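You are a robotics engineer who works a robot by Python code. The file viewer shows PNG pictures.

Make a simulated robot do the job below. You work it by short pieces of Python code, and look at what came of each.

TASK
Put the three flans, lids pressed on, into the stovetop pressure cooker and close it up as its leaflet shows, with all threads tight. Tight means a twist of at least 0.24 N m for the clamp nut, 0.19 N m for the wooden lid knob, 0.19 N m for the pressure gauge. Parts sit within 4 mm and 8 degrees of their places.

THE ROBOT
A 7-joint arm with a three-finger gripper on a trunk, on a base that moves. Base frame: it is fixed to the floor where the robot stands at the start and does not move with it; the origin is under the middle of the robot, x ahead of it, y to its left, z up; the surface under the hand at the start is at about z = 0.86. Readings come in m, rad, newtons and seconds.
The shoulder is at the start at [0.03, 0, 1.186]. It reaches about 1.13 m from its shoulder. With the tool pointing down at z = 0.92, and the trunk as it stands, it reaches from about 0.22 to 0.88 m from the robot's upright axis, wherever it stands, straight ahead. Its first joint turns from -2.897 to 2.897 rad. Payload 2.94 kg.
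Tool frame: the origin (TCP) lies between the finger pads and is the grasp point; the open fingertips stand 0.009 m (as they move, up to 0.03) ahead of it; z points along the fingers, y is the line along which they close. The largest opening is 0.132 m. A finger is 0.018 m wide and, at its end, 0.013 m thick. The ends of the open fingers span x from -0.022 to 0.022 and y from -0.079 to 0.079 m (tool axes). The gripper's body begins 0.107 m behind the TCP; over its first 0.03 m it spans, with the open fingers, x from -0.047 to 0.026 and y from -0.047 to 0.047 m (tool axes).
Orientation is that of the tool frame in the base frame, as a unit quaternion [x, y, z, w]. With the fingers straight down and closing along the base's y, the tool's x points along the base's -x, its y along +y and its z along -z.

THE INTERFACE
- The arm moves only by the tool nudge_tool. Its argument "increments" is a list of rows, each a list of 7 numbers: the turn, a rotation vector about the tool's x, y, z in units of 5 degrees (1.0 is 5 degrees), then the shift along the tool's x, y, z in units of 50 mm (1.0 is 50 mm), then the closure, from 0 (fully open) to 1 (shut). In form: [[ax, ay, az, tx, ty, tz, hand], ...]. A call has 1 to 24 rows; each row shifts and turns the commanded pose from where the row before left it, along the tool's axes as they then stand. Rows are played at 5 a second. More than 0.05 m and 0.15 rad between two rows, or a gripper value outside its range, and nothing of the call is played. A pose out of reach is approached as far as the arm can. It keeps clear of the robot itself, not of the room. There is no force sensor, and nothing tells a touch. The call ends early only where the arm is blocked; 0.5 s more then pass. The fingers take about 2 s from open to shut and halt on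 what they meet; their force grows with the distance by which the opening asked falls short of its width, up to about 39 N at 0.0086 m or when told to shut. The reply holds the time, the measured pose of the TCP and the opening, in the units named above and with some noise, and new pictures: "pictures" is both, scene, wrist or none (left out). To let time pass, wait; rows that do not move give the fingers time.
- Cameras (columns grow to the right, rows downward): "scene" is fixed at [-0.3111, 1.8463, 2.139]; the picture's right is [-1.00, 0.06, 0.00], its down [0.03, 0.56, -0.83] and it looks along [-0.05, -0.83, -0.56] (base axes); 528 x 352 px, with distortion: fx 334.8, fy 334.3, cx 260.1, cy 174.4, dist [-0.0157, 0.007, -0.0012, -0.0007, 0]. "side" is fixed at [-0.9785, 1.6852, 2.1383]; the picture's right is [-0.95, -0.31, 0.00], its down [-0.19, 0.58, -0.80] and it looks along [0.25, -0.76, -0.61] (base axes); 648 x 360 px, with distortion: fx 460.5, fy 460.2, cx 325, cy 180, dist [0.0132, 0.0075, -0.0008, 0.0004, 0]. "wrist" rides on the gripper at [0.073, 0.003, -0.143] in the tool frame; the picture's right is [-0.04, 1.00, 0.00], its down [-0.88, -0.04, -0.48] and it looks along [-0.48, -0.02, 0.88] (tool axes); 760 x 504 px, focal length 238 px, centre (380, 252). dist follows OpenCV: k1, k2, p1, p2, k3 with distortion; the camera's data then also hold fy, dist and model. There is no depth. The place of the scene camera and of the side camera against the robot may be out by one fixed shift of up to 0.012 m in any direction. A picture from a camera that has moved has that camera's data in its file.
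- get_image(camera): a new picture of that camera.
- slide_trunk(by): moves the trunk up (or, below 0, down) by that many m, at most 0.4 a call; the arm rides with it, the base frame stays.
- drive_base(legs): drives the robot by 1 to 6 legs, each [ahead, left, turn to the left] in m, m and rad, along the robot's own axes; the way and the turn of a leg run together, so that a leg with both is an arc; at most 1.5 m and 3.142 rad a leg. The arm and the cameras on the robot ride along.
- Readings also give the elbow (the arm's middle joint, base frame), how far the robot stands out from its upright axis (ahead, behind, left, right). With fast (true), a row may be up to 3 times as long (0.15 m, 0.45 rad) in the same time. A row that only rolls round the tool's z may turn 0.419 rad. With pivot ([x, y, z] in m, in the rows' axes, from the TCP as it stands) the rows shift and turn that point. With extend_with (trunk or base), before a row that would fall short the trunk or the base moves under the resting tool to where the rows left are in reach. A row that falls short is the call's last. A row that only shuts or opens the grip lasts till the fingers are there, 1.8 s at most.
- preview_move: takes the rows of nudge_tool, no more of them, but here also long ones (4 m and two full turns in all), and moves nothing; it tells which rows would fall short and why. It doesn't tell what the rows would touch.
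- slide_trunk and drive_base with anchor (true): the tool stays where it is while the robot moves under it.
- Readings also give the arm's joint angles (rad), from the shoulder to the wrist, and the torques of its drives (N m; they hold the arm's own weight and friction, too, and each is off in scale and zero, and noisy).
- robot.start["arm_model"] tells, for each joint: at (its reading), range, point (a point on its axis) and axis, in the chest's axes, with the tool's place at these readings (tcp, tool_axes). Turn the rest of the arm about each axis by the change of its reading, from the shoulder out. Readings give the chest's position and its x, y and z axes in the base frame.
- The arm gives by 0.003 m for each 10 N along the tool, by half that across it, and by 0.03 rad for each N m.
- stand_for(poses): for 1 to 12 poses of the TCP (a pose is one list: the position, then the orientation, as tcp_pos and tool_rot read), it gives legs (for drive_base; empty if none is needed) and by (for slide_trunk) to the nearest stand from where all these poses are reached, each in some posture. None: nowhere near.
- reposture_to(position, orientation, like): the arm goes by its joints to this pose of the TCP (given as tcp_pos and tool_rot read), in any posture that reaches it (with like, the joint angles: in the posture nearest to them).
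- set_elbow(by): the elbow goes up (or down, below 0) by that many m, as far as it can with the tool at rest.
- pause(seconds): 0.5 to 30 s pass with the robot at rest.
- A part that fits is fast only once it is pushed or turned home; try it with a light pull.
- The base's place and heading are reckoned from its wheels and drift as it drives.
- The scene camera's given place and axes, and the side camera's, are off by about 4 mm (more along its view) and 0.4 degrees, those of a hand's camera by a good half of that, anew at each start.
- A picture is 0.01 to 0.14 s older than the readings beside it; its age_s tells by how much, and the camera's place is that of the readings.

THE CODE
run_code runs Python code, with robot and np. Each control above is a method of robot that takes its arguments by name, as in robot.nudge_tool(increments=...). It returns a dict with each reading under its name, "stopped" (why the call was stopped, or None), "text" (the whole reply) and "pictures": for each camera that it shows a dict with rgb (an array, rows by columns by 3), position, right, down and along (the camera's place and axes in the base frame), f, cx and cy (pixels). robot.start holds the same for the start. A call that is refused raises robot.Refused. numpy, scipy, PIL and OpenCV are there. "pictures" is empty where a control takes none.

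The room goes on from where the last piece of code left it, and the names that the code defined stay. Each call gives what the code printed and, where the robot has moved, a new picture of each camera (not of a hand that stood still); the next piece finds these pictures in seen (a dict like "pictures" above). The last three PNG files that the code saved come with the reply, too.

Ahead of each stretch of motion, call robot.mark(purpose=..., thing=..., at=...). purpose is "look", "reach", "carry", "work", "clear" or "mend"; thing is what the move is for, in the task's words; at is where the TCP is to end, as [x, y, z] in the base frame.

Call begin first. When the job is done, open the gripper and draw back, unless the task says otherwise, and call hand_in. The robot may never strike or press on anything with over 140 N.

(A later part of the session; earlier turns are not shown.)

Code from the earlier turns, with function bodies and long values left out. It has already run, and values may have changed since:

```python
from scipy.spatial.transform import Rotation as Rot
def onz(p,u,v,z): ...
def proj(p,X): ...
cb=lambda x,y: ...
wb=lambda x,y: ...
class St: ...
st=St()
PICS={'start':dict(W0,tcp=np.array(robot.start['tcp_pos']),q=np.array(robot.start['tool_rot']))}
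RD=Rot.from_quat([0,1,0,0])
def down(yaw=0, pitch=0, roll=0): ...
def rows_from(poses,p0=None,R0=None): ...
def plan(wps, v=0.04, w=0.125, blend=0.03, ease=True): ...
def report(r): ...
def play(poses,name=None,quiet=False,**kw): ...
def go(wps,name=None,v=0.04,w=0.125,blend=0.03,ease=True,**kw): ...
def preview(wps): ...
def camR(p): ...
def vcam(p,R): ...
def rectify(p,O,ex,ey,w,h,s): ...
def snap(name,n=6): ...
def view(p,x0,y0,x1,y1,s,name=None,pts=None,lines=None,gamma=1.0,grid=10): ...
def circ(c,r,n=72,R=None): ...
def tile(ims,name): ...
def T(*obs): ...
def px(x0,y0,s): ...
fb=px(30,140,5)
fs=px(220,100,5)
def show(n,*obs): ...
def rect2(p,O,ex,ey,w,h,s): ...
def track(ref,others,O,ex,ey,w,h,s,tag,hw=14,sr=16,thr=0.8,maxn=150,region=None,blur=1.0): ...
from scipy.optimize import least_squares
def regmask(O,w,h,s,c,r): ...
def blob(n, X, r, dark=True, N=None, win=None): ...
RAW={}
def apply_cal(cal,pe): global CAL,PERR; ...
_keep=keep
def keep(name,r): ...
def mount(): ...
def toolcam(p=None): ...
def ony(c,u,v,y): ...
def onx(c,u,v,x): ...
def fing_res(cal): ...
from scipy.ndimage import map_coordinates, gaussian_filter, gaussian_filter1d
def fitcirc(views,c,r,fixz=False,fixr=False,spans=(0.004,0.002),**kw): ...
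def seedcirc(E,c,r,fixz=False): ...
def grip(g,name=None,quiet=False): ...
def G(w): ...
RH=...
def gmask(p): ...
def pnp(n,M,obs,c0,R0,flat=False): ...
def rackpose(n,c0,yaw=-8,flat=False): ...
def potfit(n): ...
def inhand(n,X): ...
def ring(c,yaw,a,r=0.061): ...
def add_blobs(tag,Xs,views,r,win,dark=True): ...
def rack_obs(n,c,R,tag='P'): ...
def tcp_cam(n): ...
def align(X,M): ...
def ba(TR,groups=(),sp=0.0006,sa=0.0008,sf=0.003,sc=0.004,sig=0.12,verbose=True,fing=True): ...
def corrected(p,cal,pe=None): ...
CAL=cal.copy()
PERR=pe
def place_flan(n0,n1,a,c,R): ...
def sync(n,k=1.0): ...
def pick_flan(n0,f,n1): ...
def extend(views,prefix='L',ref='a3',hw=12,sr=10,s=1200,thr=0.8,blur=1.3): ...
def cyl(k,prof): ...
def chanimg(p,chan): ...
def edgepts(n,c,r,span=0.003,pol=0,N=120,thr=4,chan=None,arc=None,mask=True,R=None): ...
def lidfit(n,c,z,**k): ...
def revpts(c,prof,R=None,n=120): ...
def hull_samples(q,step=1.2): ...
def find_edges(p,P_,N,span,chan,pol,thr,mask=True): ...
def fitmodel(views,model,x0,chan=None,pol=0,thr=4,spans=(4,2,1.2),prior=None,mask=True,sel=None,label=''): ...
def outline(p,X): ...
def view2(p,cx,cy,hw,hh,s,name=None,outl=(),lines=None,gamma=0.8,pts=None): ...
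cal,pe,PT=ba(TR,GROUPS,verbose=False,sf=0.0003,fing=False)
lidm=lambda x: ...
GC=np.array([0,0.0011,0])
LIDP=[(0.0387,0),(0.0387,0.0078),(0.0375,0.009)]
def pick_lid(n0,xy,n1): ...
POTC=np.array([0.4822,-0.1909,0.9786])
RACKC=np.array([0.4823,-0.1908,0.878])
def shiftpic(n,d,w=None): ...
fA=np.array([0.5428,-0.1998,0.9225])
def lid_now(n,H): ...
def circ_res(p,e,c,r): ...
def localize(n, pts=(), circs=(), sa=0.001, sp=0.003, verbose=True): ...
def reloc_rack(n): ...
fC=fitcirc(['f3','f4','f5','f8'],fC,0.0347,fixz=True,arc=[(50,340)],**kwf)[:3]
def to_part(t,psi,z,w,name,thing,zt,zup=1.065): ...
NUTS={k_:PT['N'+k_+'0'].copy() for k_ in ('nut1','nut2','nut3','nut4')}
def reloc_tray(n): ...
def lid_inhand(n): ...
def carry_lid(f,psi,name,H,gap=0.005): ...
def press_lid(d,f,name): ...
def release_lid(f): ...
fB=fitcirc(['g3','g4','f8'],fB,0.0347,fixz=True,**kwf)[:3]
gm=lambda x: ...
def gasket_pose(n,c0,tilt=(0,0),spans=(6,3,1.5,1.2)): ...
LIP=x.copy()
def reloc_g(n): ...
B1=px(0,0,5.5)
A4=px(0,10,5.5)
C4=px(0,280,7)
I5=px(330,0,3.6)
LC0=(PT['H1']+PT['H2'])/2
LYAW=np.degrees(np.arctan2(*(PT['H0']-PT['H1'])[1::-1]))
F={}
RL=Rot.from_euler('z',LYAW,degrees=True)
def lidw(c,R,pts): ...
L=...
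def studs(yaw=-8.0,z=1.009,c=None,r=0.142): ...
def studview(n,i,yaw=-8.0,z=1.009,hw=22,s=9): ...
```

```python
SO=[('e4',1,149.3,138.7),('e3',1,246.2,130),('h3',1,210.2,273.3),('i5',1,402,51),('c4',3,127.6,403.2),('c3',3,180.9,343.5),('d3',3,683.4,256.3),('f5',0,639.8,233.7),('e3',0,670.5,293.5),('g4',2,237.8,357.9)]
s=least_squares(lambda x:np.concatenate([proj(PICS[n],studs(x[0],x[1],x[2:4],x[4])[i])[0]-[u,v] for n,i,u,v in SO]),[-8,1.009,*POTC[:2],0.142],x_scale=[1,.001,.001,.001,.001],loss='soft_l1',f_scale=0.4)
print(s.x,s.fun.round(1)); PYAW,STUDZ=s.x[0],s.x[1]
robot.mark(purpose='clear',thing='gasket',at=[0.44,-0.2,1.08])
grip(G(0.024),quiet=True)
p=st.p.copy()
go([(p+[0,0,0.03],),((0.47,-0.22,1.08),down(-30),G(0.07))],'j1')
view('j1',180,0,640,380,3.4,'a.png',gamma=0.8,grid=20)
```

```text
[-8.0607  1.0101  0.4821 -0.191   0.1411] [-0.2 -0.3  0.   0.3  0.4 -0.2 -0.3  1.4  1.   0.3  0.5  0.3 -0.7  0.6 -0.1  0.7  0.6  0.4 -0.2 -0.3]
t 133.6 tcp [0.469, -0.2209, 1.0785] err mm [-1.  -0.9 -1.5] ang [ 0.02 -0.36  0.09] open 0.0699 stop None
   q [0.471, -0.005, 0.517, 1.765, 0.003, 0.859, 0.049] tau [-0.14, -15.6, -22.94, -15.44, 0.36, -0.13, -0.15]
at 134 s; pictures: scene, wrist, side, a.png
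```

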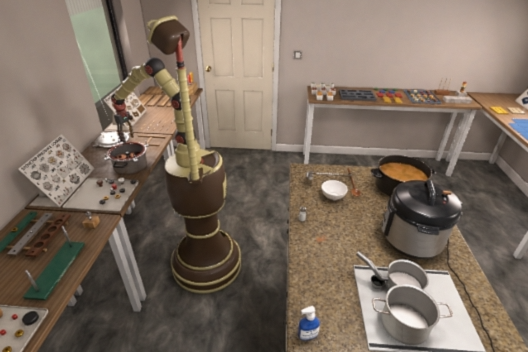

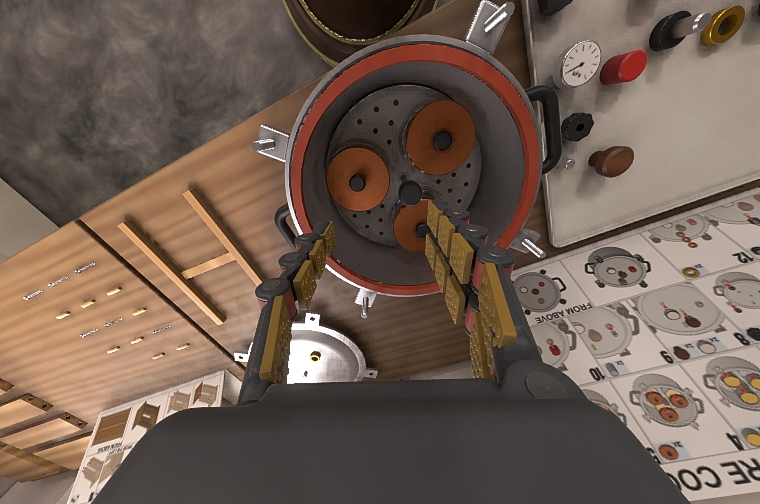

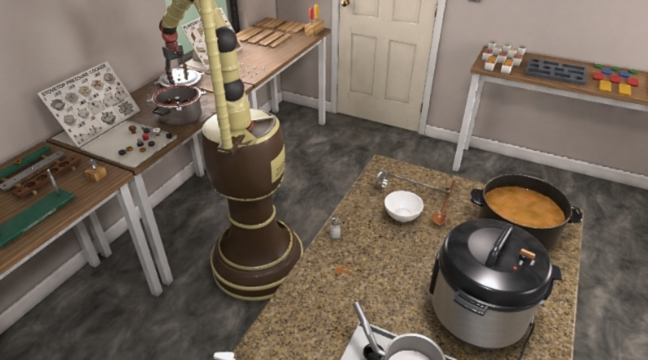

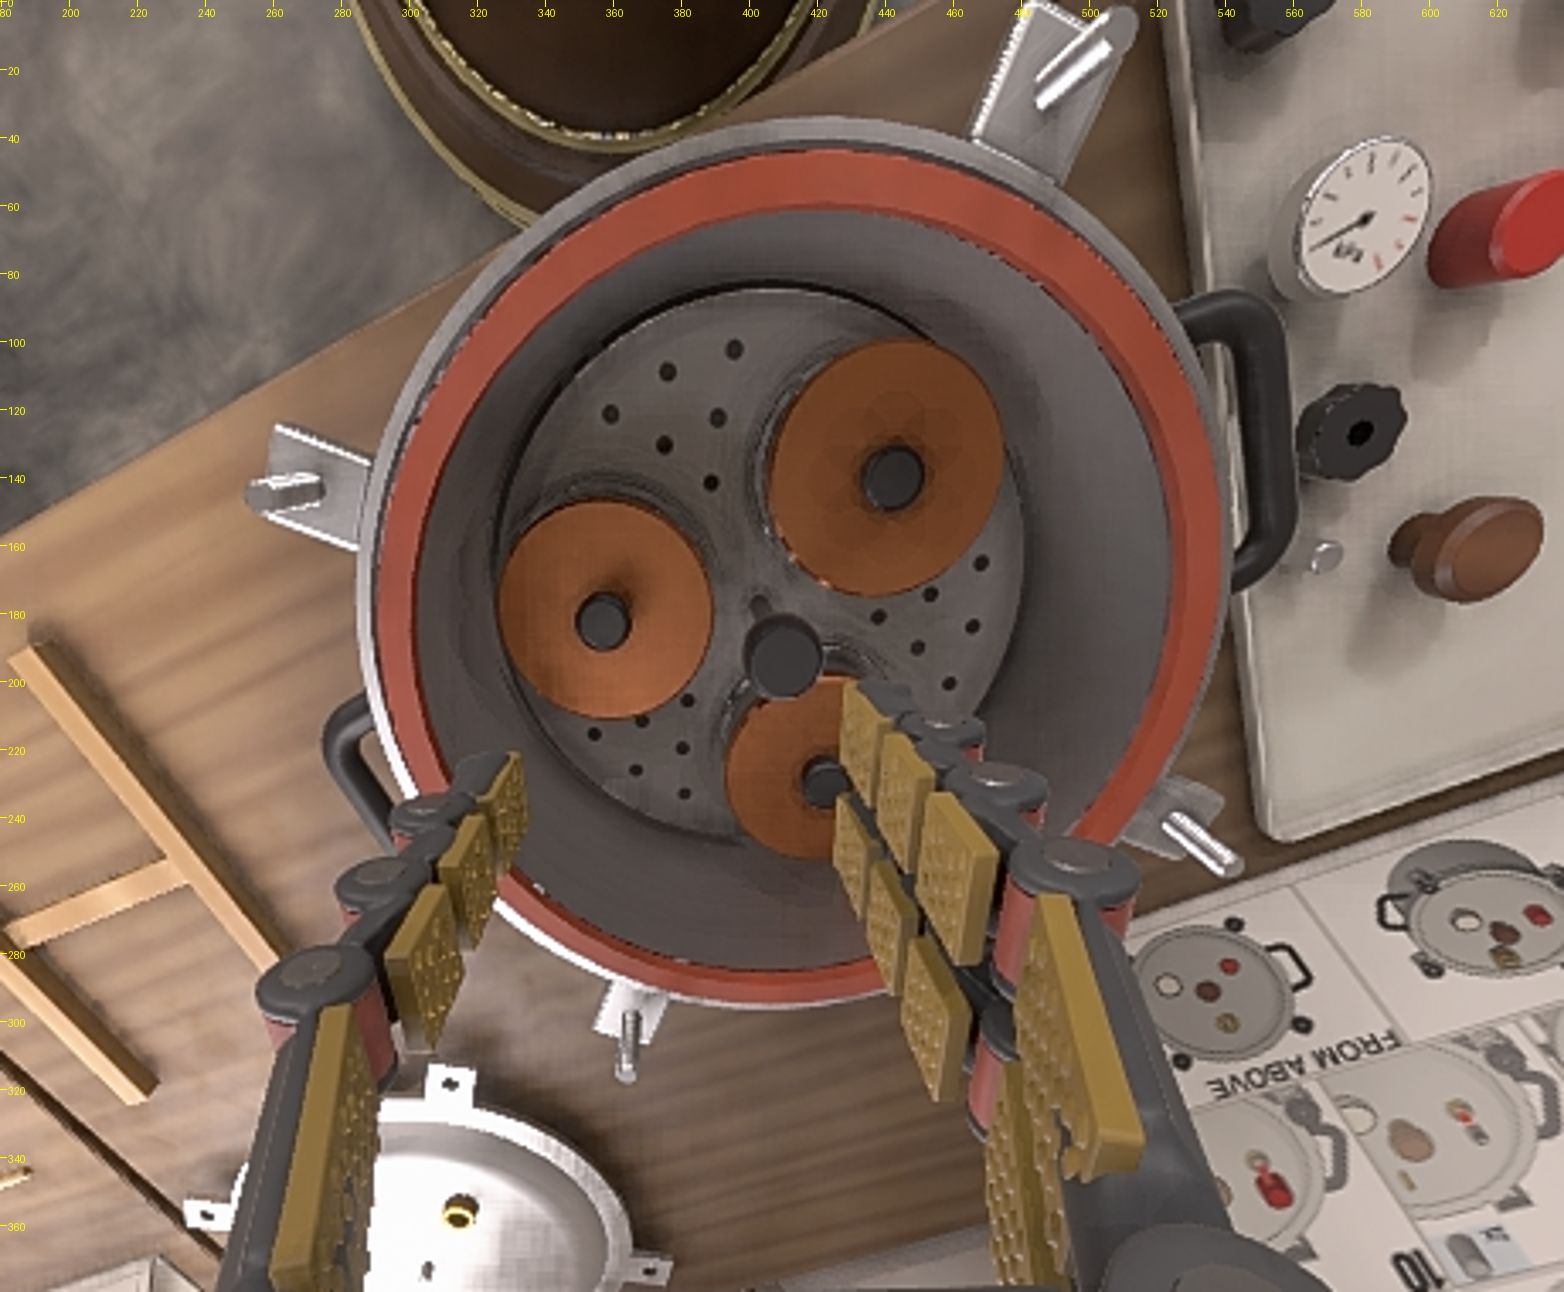

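```python
localize('j1',[],[(LIP[:3],LIP[3],dict(pol=0))])
c,R=rackpose('j1',RACKC)
for n in ('g3','g4','i4'):
    localize(n,[],[(POTC,0.11,dict(pol=1,arc=[(-100,95)] if n=='i4' else None)),(LIP[:3],LIP[3],dict(pol=0,arc=[(100,170)] if n=='i4' else None))]); rackpose(n,RACKC)
x=gasket_pose('j1',POTC,spans=(2.5,1.5,1.2)); print('gasket',(x[:3]-POTC)*1e3,np.degrees(x[3:]))
J1=px(180,0,3.4)
show('knob B',('j1',*J1(894,478)),('i4',*I5(534,504)),('i5',*I5(535,517)))
show('knob C',('j1',*J1(603,626)),('i4',*I5(489,896)),('i5',*I5(483,917)))
show('knob A',('i4',*I5(849,716)),('h4',280+1240/5-.5,100+697/5-.5),('g3',517,175))
for f_,vs in ((fA,['g3','g4','h3','h4','f8']),(fB,['j1','i4','i5']),(fC,['j1','i4','i5'])):
    y=fitmodel(vs,lambda x:revpts(x[:3],LIDP,Rot.from_rotvec([x[3],x[4],0])),[*(f_-[0,0,0.007]),0,0],chan='red',pol=-1,spans=(2,1.2)); print('  lid rel rim',((y[:3]-f_)*1e3).round(1),np.degrees(y[3:]).round(1))
```

```text
loc j1 [ 0.01 -0.   -0.  ] [-0.9 -0.1 -1. ] [(93, 0.6)]
j1 pnp 17 [ 0.4829 -0.1905  0.8769] [ 0.04 -0.09 -7.9 ] res 0.11
j1 pnp 17 [ 0.4829 -0.1905  0.8769] [ 0.03 -0.11 -7.9 ] res 0.11
loc g3 [ 0.06  0.06 -0.  ] [-0.4 -0.   0. ] [(64, 0.4), (60, 0.4)]
g3 pnp 15 [ 0.4827 -0.1907  0.8778] [-0.07 -0.1  -7.88] res 0.09
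g3 pnp 15 [ 0.4827 -0.1907  0.8778] [-0.07 -0.1  -7.88] res 0.1
loc g4 [-0.01  0.06 -0.  ] [ 0.2 -0.8  0. ] [(63, 0.4), (52, 0.4)]
g4 pnp 15 [ 0.4827 -0.1907  0.8779] [ 0.   -0.11 -7.92] res 0.12
g4 pnp 15 [ 0.4827 -0.1907  0.8779] [ 0.   -0.11 -7.92] res 0.11
loc i4 [-0.01  0.06  0.  ] [ 2.1  0.2 -0.8] [(64, 0.5), (22, 0.8)]
i4 pnp 14 [ 0.4833 -0.1913  0.8775] [-0.07  0.06 -7.87] res 10.16
i4 pnp 14 [ 0.4833 -0.1913  0.8775] [-0.07  0.06 -7.87] res 9.75
 fit [ 0.4823 -0.1897  0.9766 -0.0077 -0.0154] [(488, 0.19)]
gasket [ 0.1253  1.2214 -1.979 ] [-0.4388 -0.8816]
knob B [ 0.4588 -0.1338  0.9376] [[0.5, 0.3], [-0.2, 0.1], [-0.6, 0.4]]
knob C [ 0.4472 -0.2381  0.937 ] [[0.0, 0.0], [-0.7, 0.0], [0.6, 0.0]]
knob A [ 0.542  -0.2005  0.9377] [[-0.0, 0.2], [-1.1, -0.1], [0.9, 0.2]]
 fit [ 0.5422 -0.2006  0.9154  0.0177 -0.024 ] [(219, 0.33), (230, 0.33), (204, 0.22), (211, 0.21), (137, 0.23)]
  lid rel rim [-0.6 -0.8 -7.1] [ 1.  -1.4]
 fit [ 0.459  -0.1343  0.9171 -0.0239  0.0174] [(180, 0.33), (230, 0.22), (237, 0.24)]
  lid rel rim [-0.3 -1.  -5.4] [-1.4  1. ]
 fit [ 0.4468 -0.2378  0.9176  0.0062 -0.0494] [(170, 0.18), (114, 0.23), (112, 0.16)]
  lid rel rim [ 1.   0.6 -4.9] [ 0.4 -2.8]
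at 134 s; pictures: none, as the robot has not moved
```

```python
DOME=0.0145
seat=LC0+RL.apply([0.062*np.cos(np.radians(120)),0.062*np.sin(np.radians(120)),0])
u=(seat-LC0)/0.062; mid=LC0+u*(0.062+0.011-0.004)/2; print(mid)
robot.mark(purpose='reach',thing='cooker lid',at=[float(mid[0]),float(mid[1]),0.922])
before=np.array(st.last['tcp_pos'])
r=robot.drive_base(legs=[[0.0,-0.17,0.0]]); print(r['text']); st.last=r
st.p=np.array(r['tcp_pos']); 
print(np.degrees((Rot.from_quat(r['tool_rot'])*st.R.inv()).as_rotvec()))
snap('j2')
```

```text
[ 0.7031 -0.5369  0.8798]
clock: 135.6
tcp_pos: [0.4691, -0.3943, 1.0775]
tool_rot: [0.257, 0.966, 0.001, 0.002]
opening: 0.0699
joint angles: [0.473, -0.003, 0.517, 1.763, 0.003, 0.859, 0.049]
joint torques: [-0.75, -16.7, -23.26, -14.9, 0.35, -0.22, -0.21]
elbow: [0.1594, -0.2397, 1.5858]
trunk travel left (down, up): [-0.251, 0.289]
robot x, y, heading: [-0.0031, -0.175, 0.003]
stands out: [0.532, 0.27, 0.27, 0.283]
chest position: [0.0027, -0.1739, 1.1855]
chest axes: [[1.0, 0.0037, -0.0035], [-0.0037, 1.0, 0.0013], [0.0035, -0.0013, 1.0]]
[ 0.0514 -0.2511  0.2036]
at 136 s; pictures: scene, wrist, side
```

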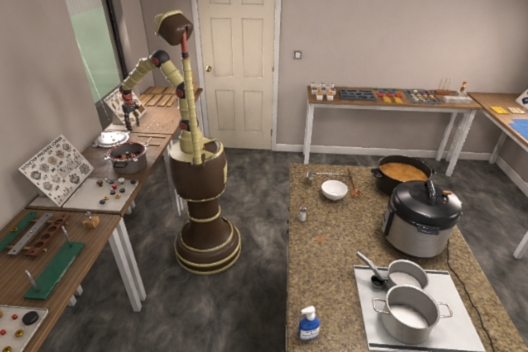

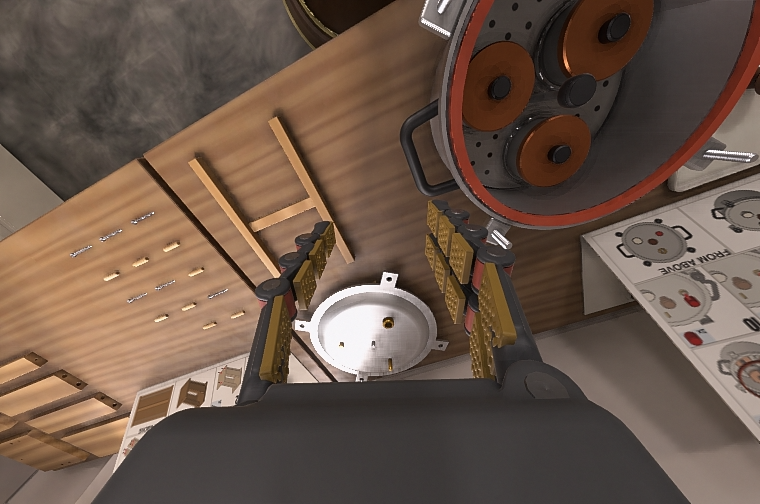

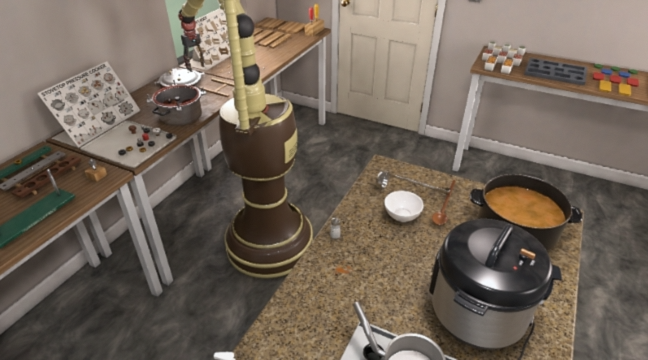

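```python
RACKC=np.array([0.4827,-0.1907,0.878]); RHW=RACKC+Rot.from_euler('z',-7.9,degrees=True).apply(RH)
LHW=LC0+RL.apply([0.142*np.array([np.cos(a),np.sin(a),0]) for a in np.radians([45,135,225,315])])
pts=[(X,0.003,0.0075) for X in RHW]+[(X,0.005,0.011) for X in LHW]
for X,r_,w_ in pts:
    b=blob('j2',X,r_,win=w_)
    if b: print(X,(onz(PICS['j2'],*b[1:],X[2])-X)[:2]*1e3)
localize('j2',pts,[(LIP[:3],LIP[3],dict(pol=0,arc=[(-170,-60)]))],sa=np.array(0.004),sp=0.006)
```

```text
[ 0.4127 -0.192   0.878 ] [-2.0889  0.3644]
[ 0.4157 -0.1704  0.878 ] [-2.1271  0.2918]
[ 0.3936 -0.2034  0.878 ] [-2.1198  0.3127]
[ 0.5338 -0.1429  0.878 ] [-3.1705  1.6215]
[ 0.538  -0.1197  0.878 ] [-2.2921  0.5431]
[ 0.5163 -0.1072  0.878 ] [-2.3953  0.5468]
[ 0.5015 -0.237   0.878 ] [-1.9478  0.6809]
[ 0.5189 -0.2506  0.878 ] [-1.8235  0.5935]
[ 0.4986 -0.2589  0.878 ] [-1.902   0.4779]
[ 0.5166 -0.2741  0.878 ] [-1.771   0.8367]
[ 0.5382 -0.2615  0.878 ] [-1.8932  0.5139]
[ 0.8195 -0.4642  0.8798] [-1.5291  0.864 ]
[ 0.6187 -0.4679  0.8798] [-1.1672  0.3259]
loc j2 [-0.37  0.16 -0.12] [2.7 2.1 0.4] [(26, 0.6), (28, 0.6)]
at 136 s; pictures: none, as the robot has not moved
```

```python
ODO_R=Rot.from_euler('z',-0.1,degrees=True); ODO_c=np.array([0.48,-0.19,0]); ODO_d=np.array([0.002,-0.0004,0])
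def odo(X): return ODO_R.apply(np.array(X)-ODO_c)+ODO_c+ODO_d
def keep(name,r):
    p=_keep(name,r)
    p=dict(p,position=odo(p['position']),right=ODO_R.apply(p['right']),down=ODO_R.apply(p['down']),along=ODO_R.apply(p['along']),tcp=odo(p['tcp']),q=(ODO_R*Rot.from_quat(p['q'])).as_quat())
    RAW[name]=p; PERR.pop(name,None); PICS[name]=corrected(p,CAL); return PICS[name]
def report(r):
    e=odo(r['tcp_pos'])-st.p; a=np.degrees((ODO_R*Rot.from_quat(r['tool_rot'])*st.R.inv()).as_rotvec())
    print('t',r['clock'],'tcp',odo(r['tcp_pos']).round(4),'err mm',np.round(e*1000,1),'ang',np.round(a,2),'open',r['opening'],'stop',r['stopped'])
    print('   q',r['joint angles'],'tau',r['joint torques'])
snap('j2'); localize('j2',pts,[(LIP[:3],LIP[3],dict(pol=0,arc=[(-170,-60)]))])
st.p=(odo(st.last['tcp_pos'])+tcp_cam('j2')[0])/2; st.R=Rot.from_euler('z',0.08,degrees=True)*st.R
PSI_L=LYAW+120-90; RLID=down(PSI_L)
tl=np.r_[mid[:2],0.955]-RLID.apply(GC)
preview([(tl,RLID),(tl-[0,0,0.035],)])
go([(tl+[-0.02,0.012,0.05],down(PSI_L-6),G(0.09)),(tl,RLID,G(0.09))],'k1')
lidpts=lambda c,R:[(c+R.apply(m),r_,w_) for m,r_,w_ in LIDM]
LIDM=[(0.142*np.array([np.cos(a),np.sin(a),0]),0.005,0.010) for a in np.radians([45,135,225,315])]+[(np.array([0.062*np.cos(np.radians(120)),0.062*np.sin(np.radians(120)),0.0241]),0.006,0.0085)]
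view('k1',130,0,630,380,3.2,'a.png',lines=[circ(X,r_,30) for X,r_,w_ in lidpts(LC0,RL)]+[circ(LC0,0.1263,200),circ(LC0+[0,0,0.0254],0.004,20)],grid=20)
```

```text
loc j2 [-0.13 -0.   -0.07] [ 0.2  1.5 -0.4] [(26, 1.7), (28, 0.7)]
every row is in reach
t 138.3 tcp [ 0.7041 -0.5379  0.9551] err mm [ 0.4 -0.1  0.1] ang [0.08 0.14 0.16] open 0.0902 stop None
   q [0.501, 0.803, 0.325, 0.97, 0.002, 1.04, -1.044] tau [0.11, -29.82, -28.42, -16.67, 0.22, -0.17, -0.17]
at 138 s; pictures: scene, wrist, side, a.png
```

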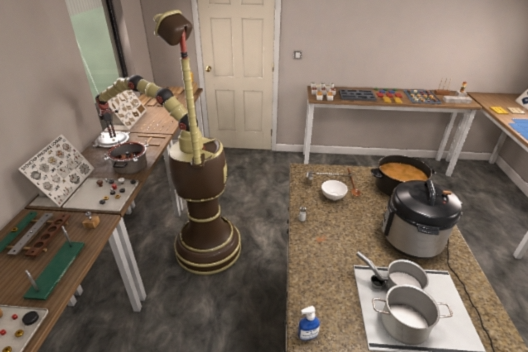

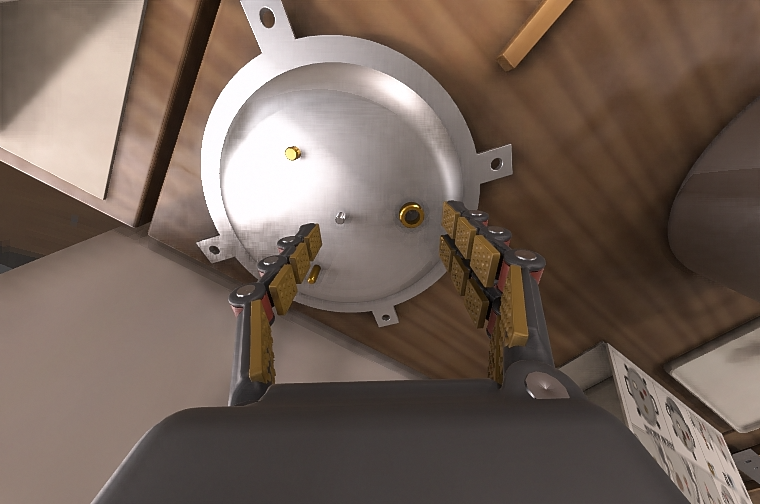

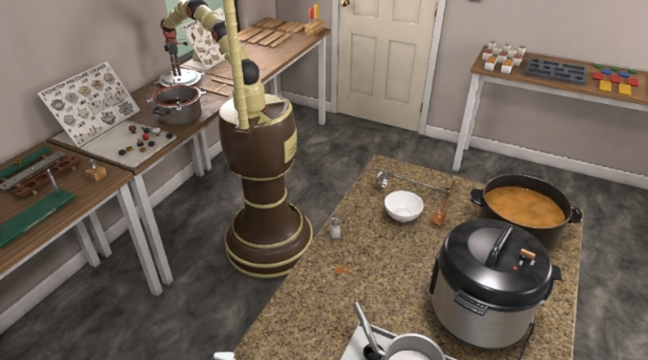

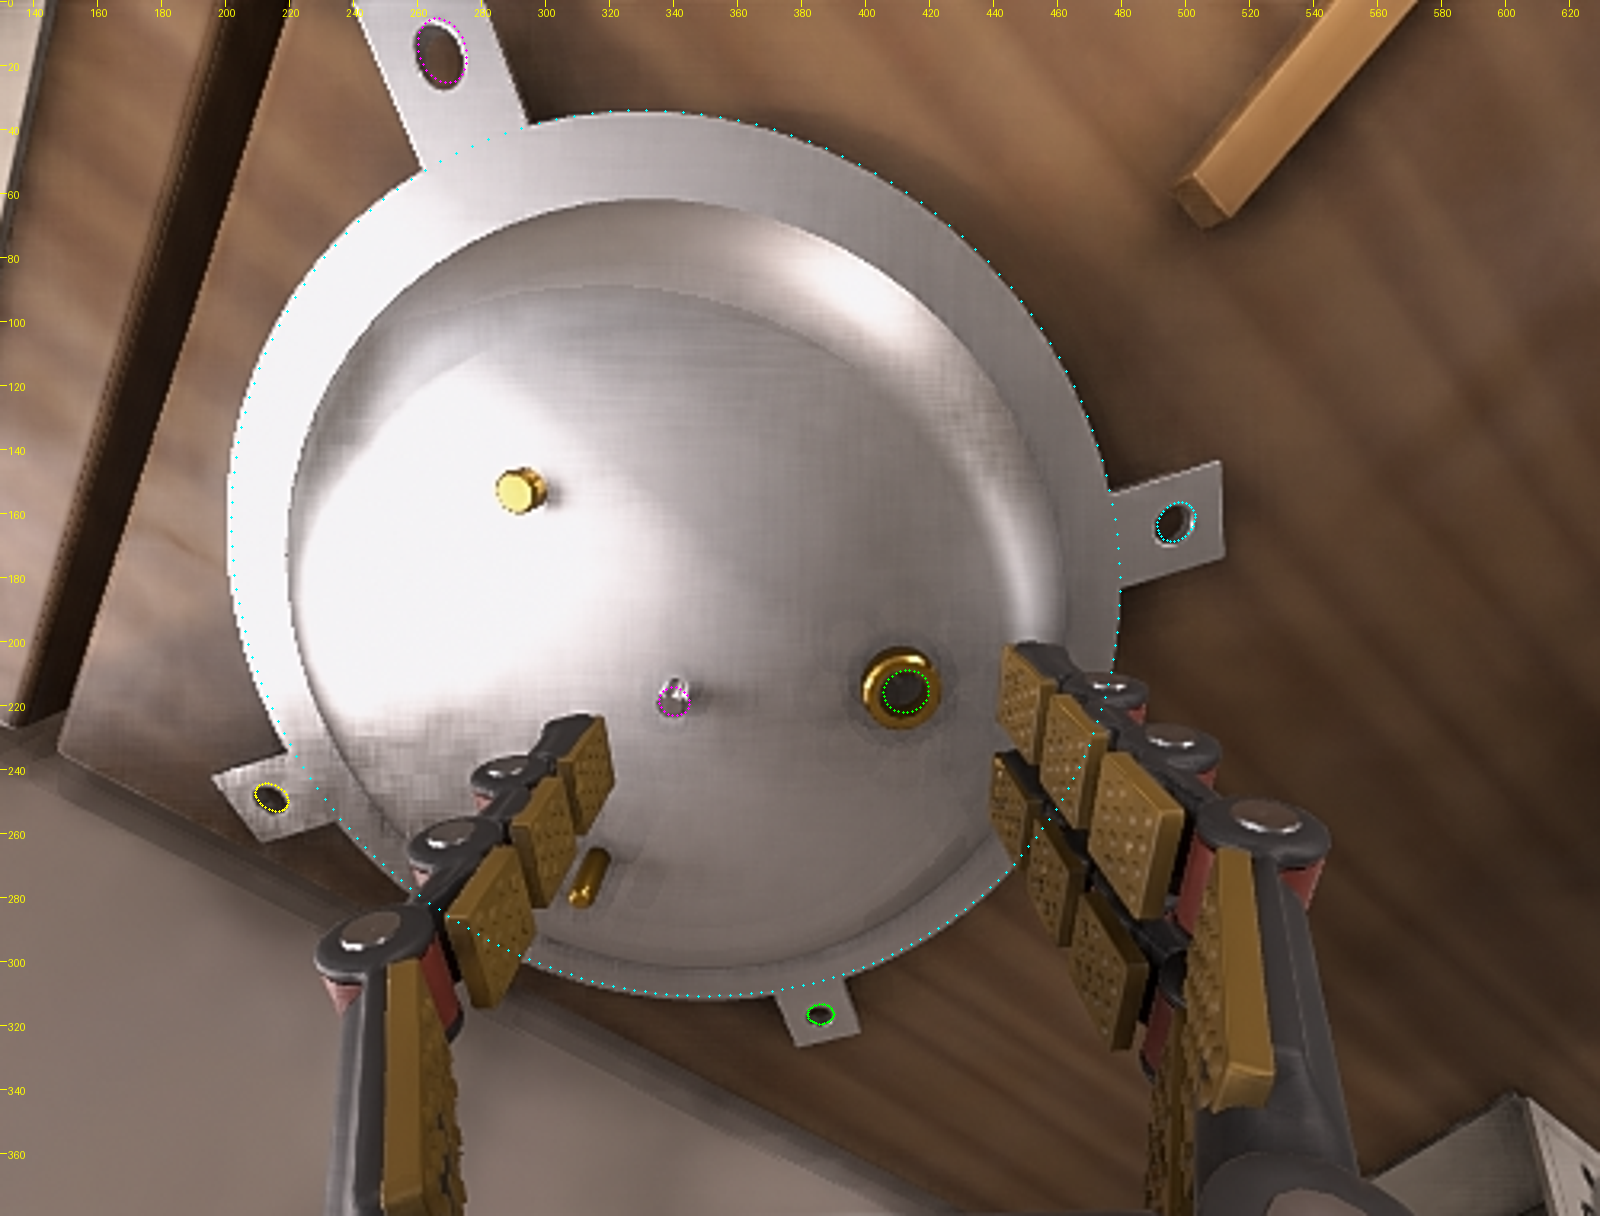

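```python
def lid_model(R0=0.1263,hw=0.014,re=0.156,lugs=(45,135,225,315),flange=True):
    Pm=[];Tm=[]
    if flange:
        for a in np.arange(0,360,1.5):
            if min(abs((a-b+180)%360-180) for b in (45,135,225,315))<8: continue
            t=np.radians(a); Pm.append([R0*np.cos(t),R0*np.sin(t),0]); Tm.append([-np.sin(t),np.cos(t),0])
    for b in lugs:
        Q=Rot.from_euler('z',b,degrees=True)
        for s in np.linspace(0.129,0.154,14):
            for sg in (1,-1): Pm.append(Q.apply([s,sg*hw,0])); Tm.append(Q.apply([sg*-1.,0,0]))
        for s in np.linspace(-0.012,0.012,14): Pm.append(Q.apply([re,s,0])); Tm.append(Q.apply([0,1.,0]))
    return np.array(Pm),np.array(Tm)
def edge_obs(p,X,Tn,span,chan=None,pol=0,thr=4,mask=True):
    q=proj(p,X); t=proj(p,X+1e-4*Tn)-q; t/=np.linalg.norm(t,axis=1)[:,None]; N=np.c_[t[:,1],-t[:,0]]
    g=chanimg(p,chan); M=gmask(p) if mask is True else (np.ones((504,760)) if mask is False else mask)
    ts=np.arange(-span-1,span+1.01,0.1); U=q[:,None,:]+ts[None,:,None]*N[:,None,:]
    ok=(U.min((1,2))>1)&(U[...,0].max(1)<758)&(U[...,1].max(1)<502)&(((X-p['position'])@p['along'])>0.02); U=np.clip(U,0,[759,503])
    ok&=(M[U[...,1].round().astype(int),U[...,0].round().astype(int)]>0).all(1)
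    pr=map_coordinates(g,[U[...,1],U[...,0]],order=1); d=gaussian_filter1d(pr,5,axis=1,order=1,mode='nearest')*10
    d=np.abs(d) if pol==0 else d*pol; d=d[:,10:-10]; k=d.argmax(1)
    ok&=(k>0)&(k<d.shape[1]-1)&(d.max(1)>thr)
    return ok,q+ts[10:-10][k][:,None]*N,N
def fitedges(views,model,x0,spans=(3,1.5,1.2),prior=None,label='',quiet=False,**kw):
    x=np.array(x0,float); x00=x.copy(); cams=[PICS[n] if isinstance(n,str) else n for n in views]
    for sp in spans:
        X,Tn=model(x); E=[edge_obs(p,X,Tn,sp,**kw) for p in cams]
        def res(y,det=False):
            X=model(y)[0]; out=[((proj(p,X[ok])-e[ok])*N[ok]).sum(1) for p,(ok,e,N) in zip(cams,E)]
            if det: return out
            if prior is not None: out.append((y-x00)/np.array(prior)*0.3)
            return np.concatenate(out)
        x=least_squares(res,x,loss='cauchy',f_scale=0.3,x_scale=0.001).x
    if not quiet: print(label,'fit',x.round(4),[(len(d),round(float(np.median(np.abs(d))),2) if len(d) else None) for d in res(x,True)])
    return x
def posed(M,c,R): return np.array(c)+R.apply(M[0]),R.apply(M[1])
localize('k1',lidpts(LC0,RL))
x=fitedges(['k1','a4','b1','b2','a1'],lambda x:posed(lid_model(*x[4:]),x[:3],Rot.from_euler('z',x[3])),[*LC0,np.radians(LYAW),0.1263,0.014,0.156]); print(np.degrees(x[3]))
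LDIM=x[4:].copy(); LM=lid_model(*LDIM)
def lid_pose(n,c0,R0,flat=False,spans=(4,2,1.2),M=None,quiet=False):
    M=LM if M is None else M
    x=fitedges([n],lambda x:posed(M,x[:3],Rot.from_rotvec(x[3:])*R0),[*c0,0,0,0],spans=spans,prior=[1,1,1,1e-5,1e-5,1] if flat else None,quiet=quiet)
    R=Rot.from_rotvec(x[3:])*R0
    if not quiet: print('   lid',x[:3].round(4),R.as_euler('xyz',degrees=True).round(2))
    return x[:3],R
c,R=lid_pose('k1',LC0,RL); c,R=lid_pose('k1',LC0,RL,flat=True); print(tcp_cam('k1')[0])
```

```text
loc k1 [ 0.01  0.02 -0.04] [-1.   0.4 -0.1] [(8, 0.4)]
 fit [ 0.7209 -0.5663  0.8799  0.0185  0.1272  0.013   0.1551] [(298, 0.2), (326, 0.19), (224, 0.15), (293, 0.2), (335, 0.2)]
1.061136170664077
 fit [ 0.7211 -0.5663  0.8797  0.0013 -0.0009  0.0005] [(299, 0.11)]
   lid [ 0.7211 -0.5663  0.8797] [ 0.07 -0.05  1.09]
 fit [ 0.7211 -0.5663  0.8797  0.     -0.      0.0003] [(299, 0.1)]
   lid [ 0.7211 -0.5663  0.8797] [ 0.   -0.    1.08]
[ 0.7043 -0.5373  0.9557]
at 138 s; pictures: none, as the robot has not moved
```

```python
sync('k1',0.7); t=np.r_[mid[:2],0.9218]-st.R.apply(GC)
go([(t+[0,0,0.016],),(t,None,G(0.087))],v=0.018,blend=0.005)
grip(1.0,'k2')
c,R=lid_pose('k2',LC0,RL); p,Rt=tcp_cam('k2'); LIDH=inhand('k2',c); LIDR=Rt.inv()*R; print(p,LIDH,(RD.inv()*Rot.identity()).inv().as_quat(),(LIDR*RD).as_euler('xyz',degrees=True))
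view2('k2',380,235,100,70,7,'a.png')
```

```text
t 140.3 tcp [ 0.7034 -0.5374  0.9235] err mm [-0.3  0.4  1.7] ang [0.11 0.03 0.05] open 0.0871 stop None
   q [0.503, 0.833, 0.342, 0.967, 0.005, 0.995, -1.047] tau [-0.09, -30.27, -28.39, -15.59, 0.33, -0.1, -0.14]
t 141.6 tcp [ 0.7038 -0.5371  0.9232] err mm [0.1 0.7 1.4] ang [ 0.11  0.03 -0.06] open 0.0752 stop None
   q [0.501, 0.834, 0.342, 0.963, 0.003, 0.995, -1.042] tau [-1.37, -30.05, -29.12, -16.57, 0.46, -0.32, -0.14]
 fit [ 0.722  -0.5666  0.8789  0.0001 -0.0008  0.0001] [(281, 0.11)]
   lid [ 0.722  -0.5666  0.8789] [ 0.   -0.05  1.07]
[ 0.7048 -0.5384  0.9224] [-0.0002 -0.033   0.0435] [-0.  1. -0.  0.] [ 0.1006 -0.0714 29.9538]
at 142 s; pictures: scene, wrist, side, a.png
```

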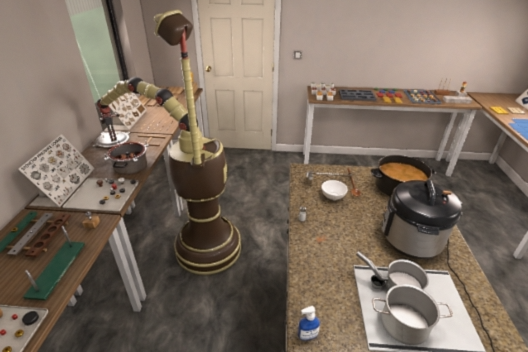

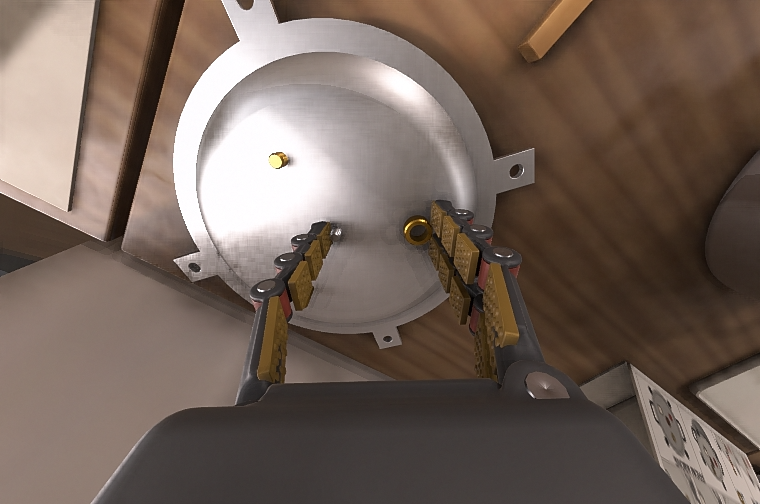

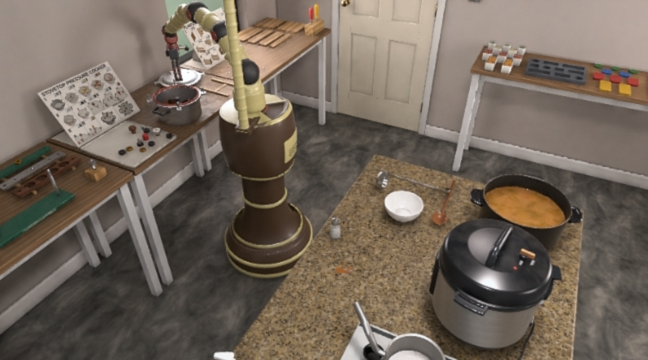

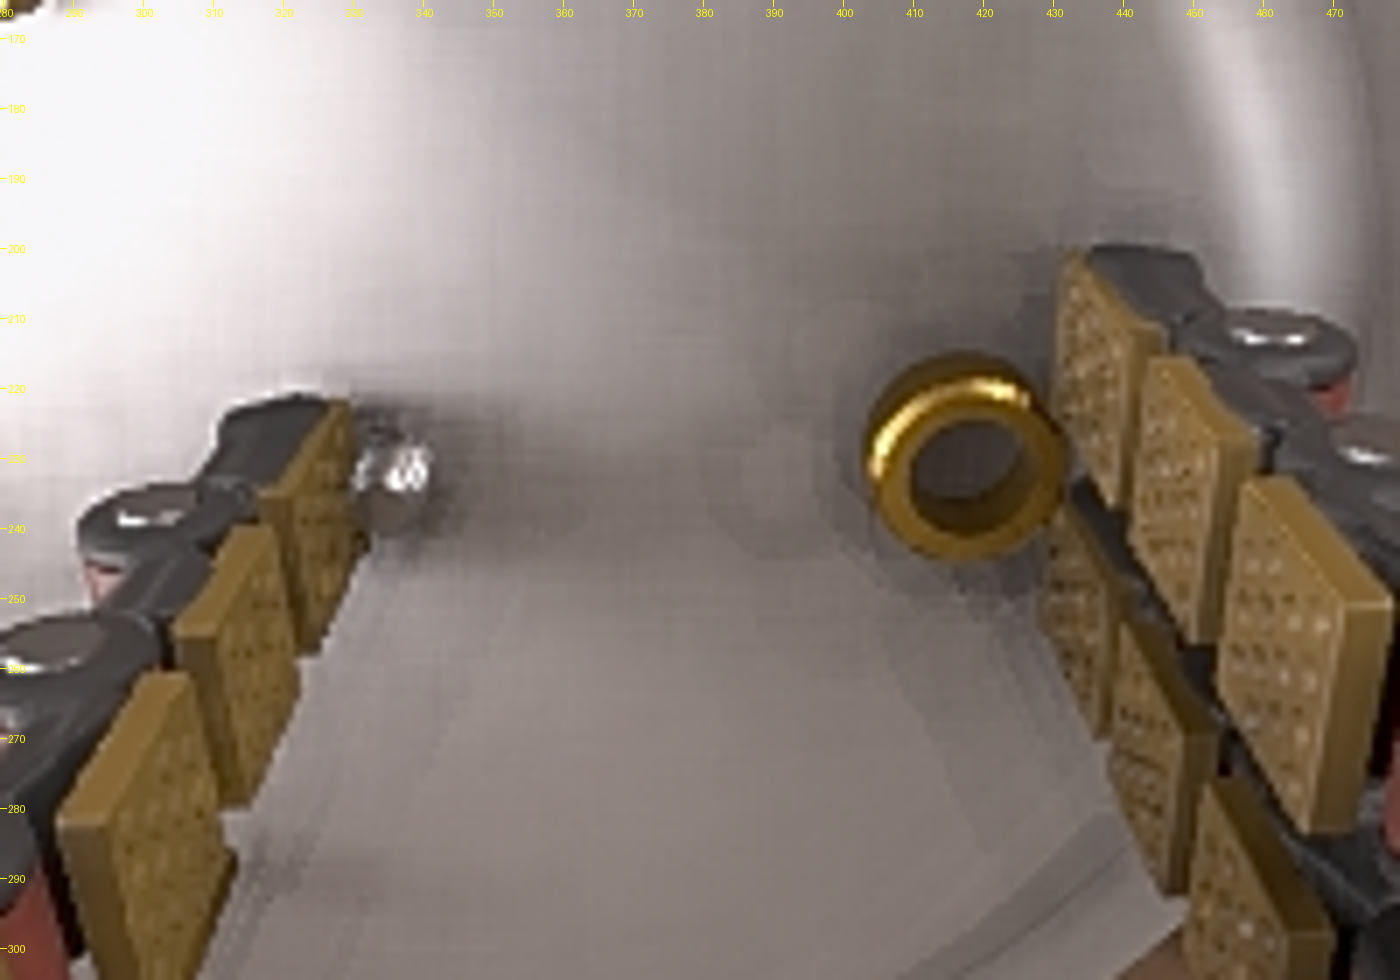

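```python
robot.mark(purpose='carry',thing='cooker lid',at=[0.469,-0.159,1.036])
go([(st.p+[0,0,0.03],)],'k3',v=0.011)
def lid_inhand2(n):
    global LIDH,LIDR
    p,Rt=tcp_cam(n); c,R=lid_pose(n,p+Rt.apply(LIDH),Rt*LIDR); LIDH=inhand(n,c); LIDR=Rt.inv()*R
    print('   in hand',LIDH,(LIDR*RD).as_euler('xyz',degrees=True).round(2)); return c,R
c,R=lid_inhand2('k3')
```

```text
t 142.9 tcp [ 0.7024 -0.5387  0.9534] err mm [-1.3 -0.9  1.6] ang [ 0.16  0.28 -0.06] open 0.0752 stop None
   q [0.503, 0.796, 0.33, 0.979, 0.002, 1.033, -1.042] tau [-0.26, -35.8, -35.62, -21.36, 0.17, -0.31, -0.18]
 fit [ 0.7205 -0.5662  0.9084  0.0013 -0.0014 -0.0001] [(279, 0.11)]
   lid [ 0.7205 -0.5662  0.9084] [0.24 0.08 1.  ]
   in hand [-0.0002 -0.0331  0.0436] [ 0.02 -0.15 29.96]
at 143 s; pictures: scene, wrist, side
```

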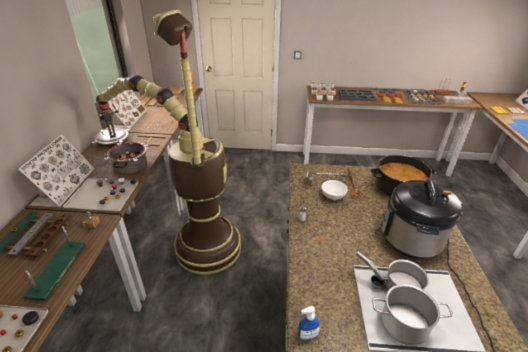

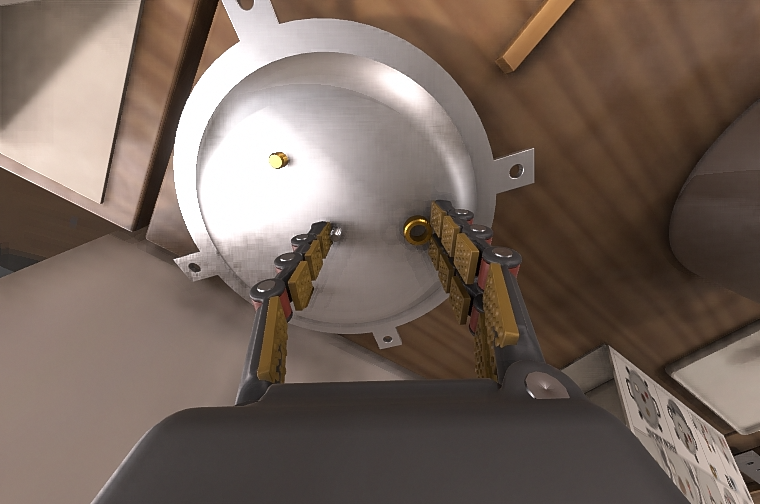

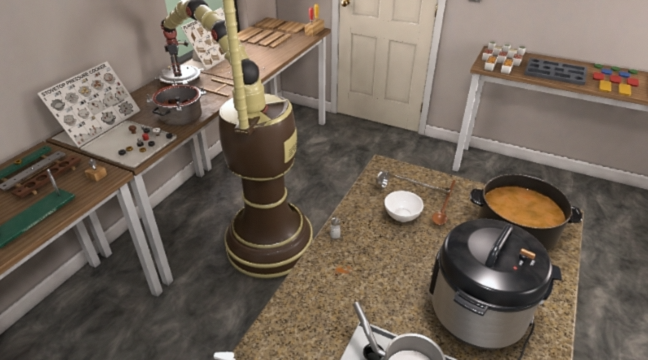

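```python
PYAW=-8.06; STUDZ=1.0101
def lid_target(z,dxy=(0,0),dyaw=0):
    Rl=Rot.from_euler('z',PYAW+dyaw,degrees=True); Rt=Rl*LIDR.inv()
    return np.array([POTC[0]+dxy[0],POTC[1]+dxy[1],z])-Rt.apply(LIDH),Rt
t,Rt=lid_target(STUDZ+0.006+0.008); print(t,(Rt*RD.inv()).as_euler('xyz',degrees=True))
Rt=down((Rt*RD.inv()).as_euler('xyz',degrees=True)[2])
p=st.p.copy()
go([(p+[-0.01,0.015,0.07],),(np.r_[p[:2]+0.22*(t-p)[:2],1.108],),(np.r_[t[:2],1.108],Rt),(t,)],'k4',v=0.026,blend=0.04)
c,R=lid_inhand2('k4')
view('k4',130,0,630,380,3.2,'a.png',lines=[circ(S,0.004,24) for S in studs(PYAW,STUDZ)],grid=20)
```

```text
[ 0.4698 -0.1603  1.0677] [ 0.0987  0.1218 21.898 ]
t 148.8 tcp [ 0.4692 -0.1597  1.0671] err mm [-0.7  0.6 -0.6] ang [-0.11 -0.02  0.15] open 0.0752 stop None
   q [-0.023, -0.124, 0.562, 1.895, 0.0, 0.803, -0.361] tau [-0.05, -16.36, -26.57, -18.64, 0.02, -0.27, -0.1]
 fit [ 0.4824 -0.1918  1.0229 -0.0007  0.0003 -0.0002] [(266, 0.11)]
   lid [ 0.4824 -0.1918  1.0229] [-0.15 -0.17 -7.93]
   in hand [-0.0002 -0.033   0.0436] [ 0.06 -0.14 29.97]
at 149 s; pictures: scene, wrist, side, a.png
```

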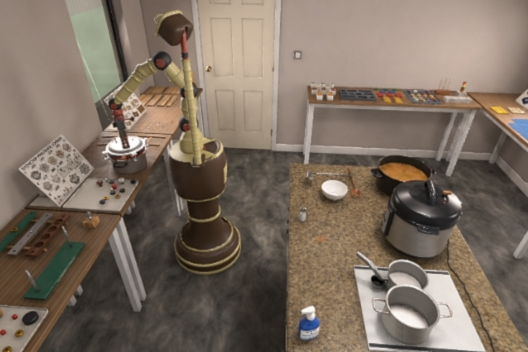

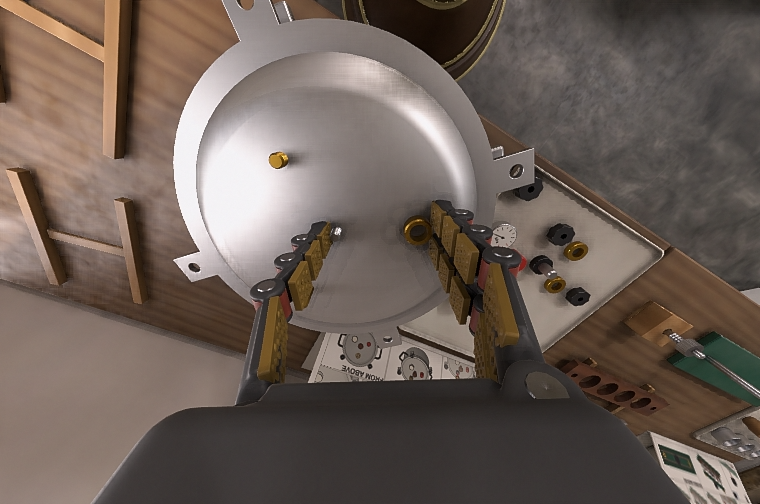

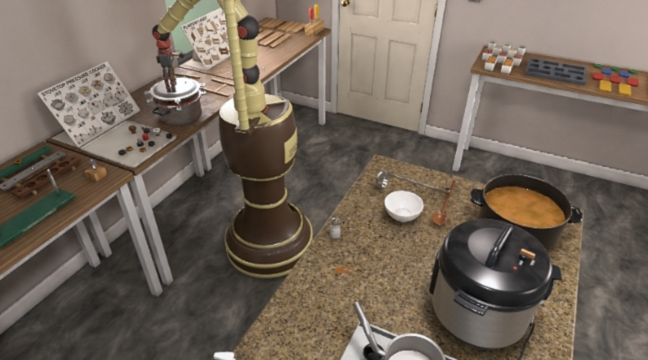

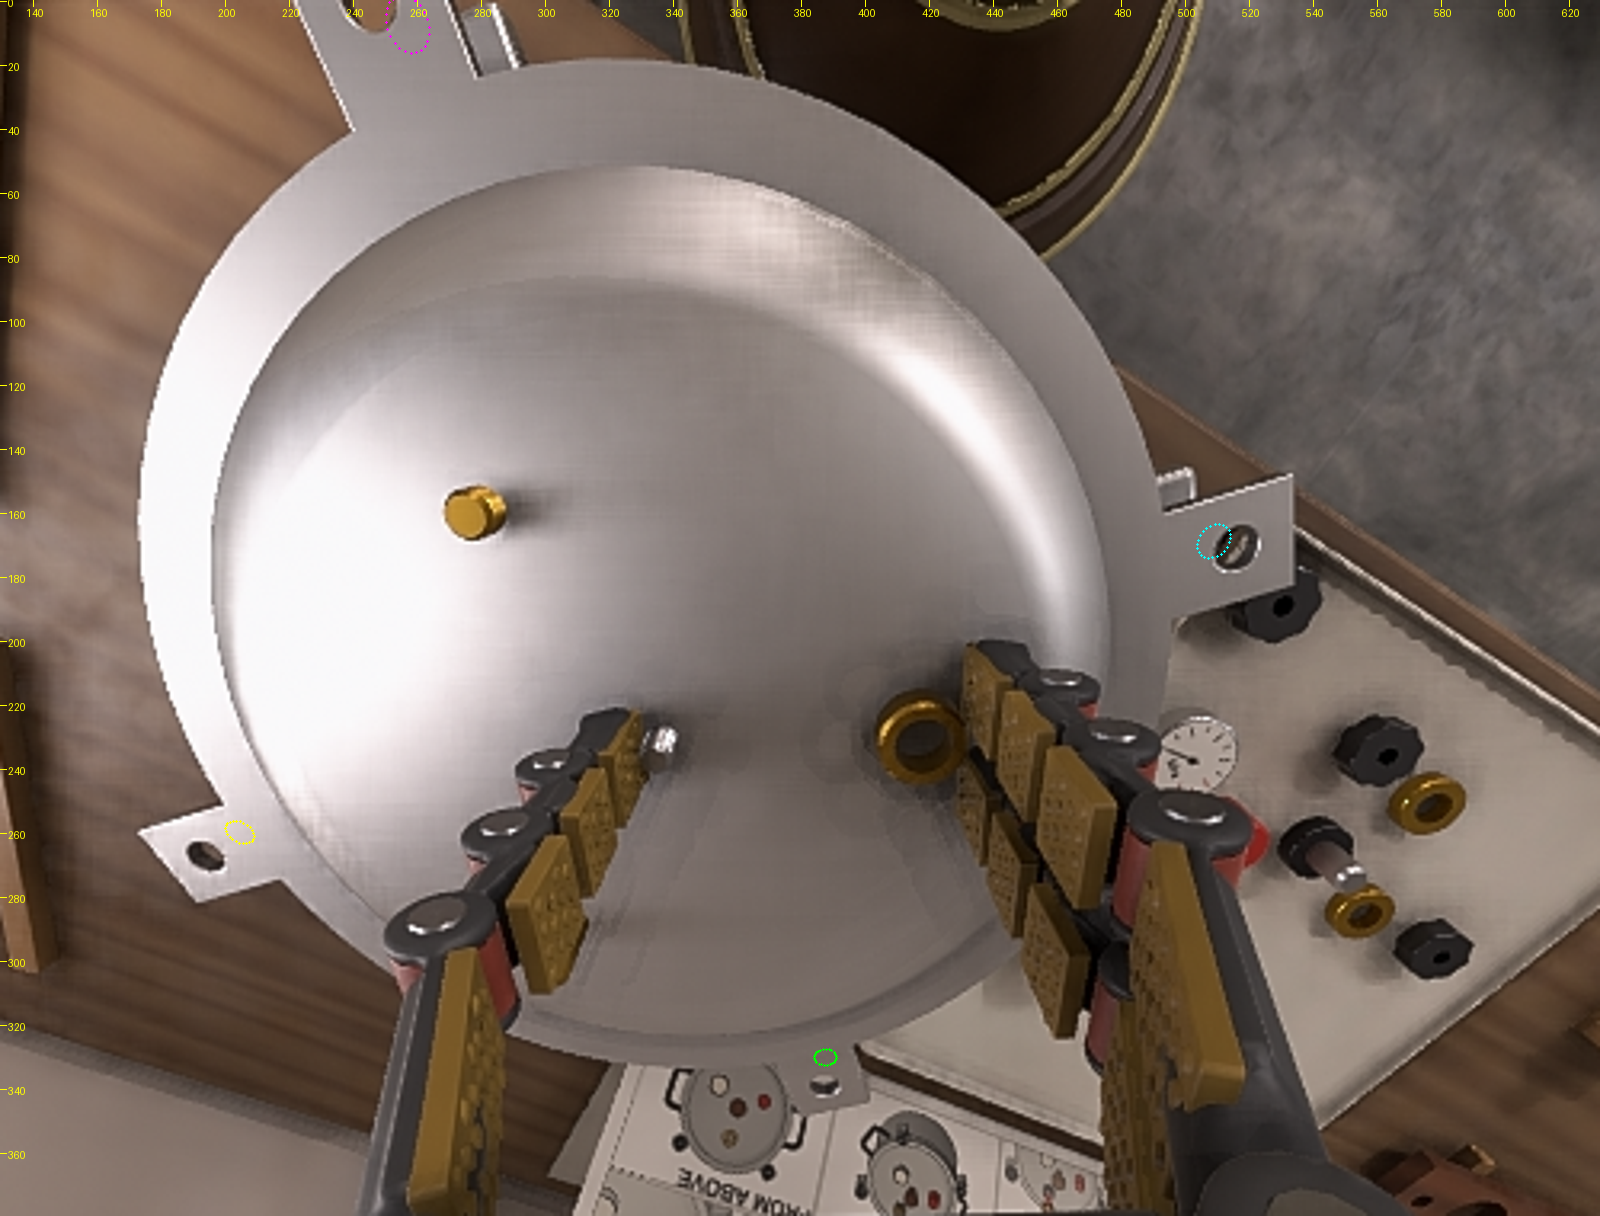

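```python
def lugbox(i,hw,re,zt,zb,b=0.001,yaw=None):
    Q=Rot.from_euler('z',(PYAW if yaw is None else yaw)+(45,135,225,315)[i],degrees=True); pts=[]
    for x_ in (0.12,re):
        for y_ in (-hw,hw):
            for z_,s_ in ((zt,-1),(zb,1)):
                sx=-1 if x_==re else 0; sy=-np.sign(y_)
                pts+=[[x_,y_+sy*b,z_+s_*b],[x_+sx*b,y_,z_+s_*b],[x_+sx*b,y_+sy*b,z_]]
    return Q.apply(pts)+[*POTC[:2],0]
def lugline(i,hw,re,z):
    Q=Rot.from_euler('z',PYAW+(45,135,225,315)[i],degrees=True)
    a=np.linspace(0.125,re,40); b=np.linspace(-hw,hw,35)
    return Q.apply(np.r_[np.c_[a,0*a+hw,0*a+z],np.c_[a,0*a-hw,0*a+z],np.c_[0*b+re,b,0*b+z]])+[*POTC[:2],0]
def lugview(n,i,hw=32,s=7):
    u,v=proj(PICS[n],lugline(i,0.013,0.155,0.975)).mean(0)
    return view2(n,u,max(v,hw),hw,hw,s,None,lines=[lugline(i,0.013,0.155,0.9786),lugline(i,0.013,0.155,0.9686)],gamma=0.8)
localize('k4',[(NUTS[k_],0.004,0.008) for k_ in ('nut1','nut2','nut3')])
tile([lugview('i4',1,40,6),lugview('j1',1,40,6),lugview('b2',1,40,6)],'a.png')
tile([lugview('k4',1,30,10),lugview('k4',2,45,10)],'b.png')
tile([lugview('e3',1,60,4),lugview('h3',1,40,6),lugview('j1',2,40,6)],'c.png')
c,R=lid_inhand2('k4')
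```

```text
loc k4 [ 0.01 -0.    0.02] [-1.2  0.5  1.3] [(6, 0.5)]
 fit [ 0.4812 -0.1913  1.0242 -0.     -0.      0.    ] [(266, 0.11)]
   lid [ 0.4812 -0.1913  1.0242] [-0.14 -0.17 -7.91]
   in hand [-0.0002 -0.033   0.0436] [ 0.07 -0.14 29.97]
at 149 s; pictures: a.png, b.png, c.png
```

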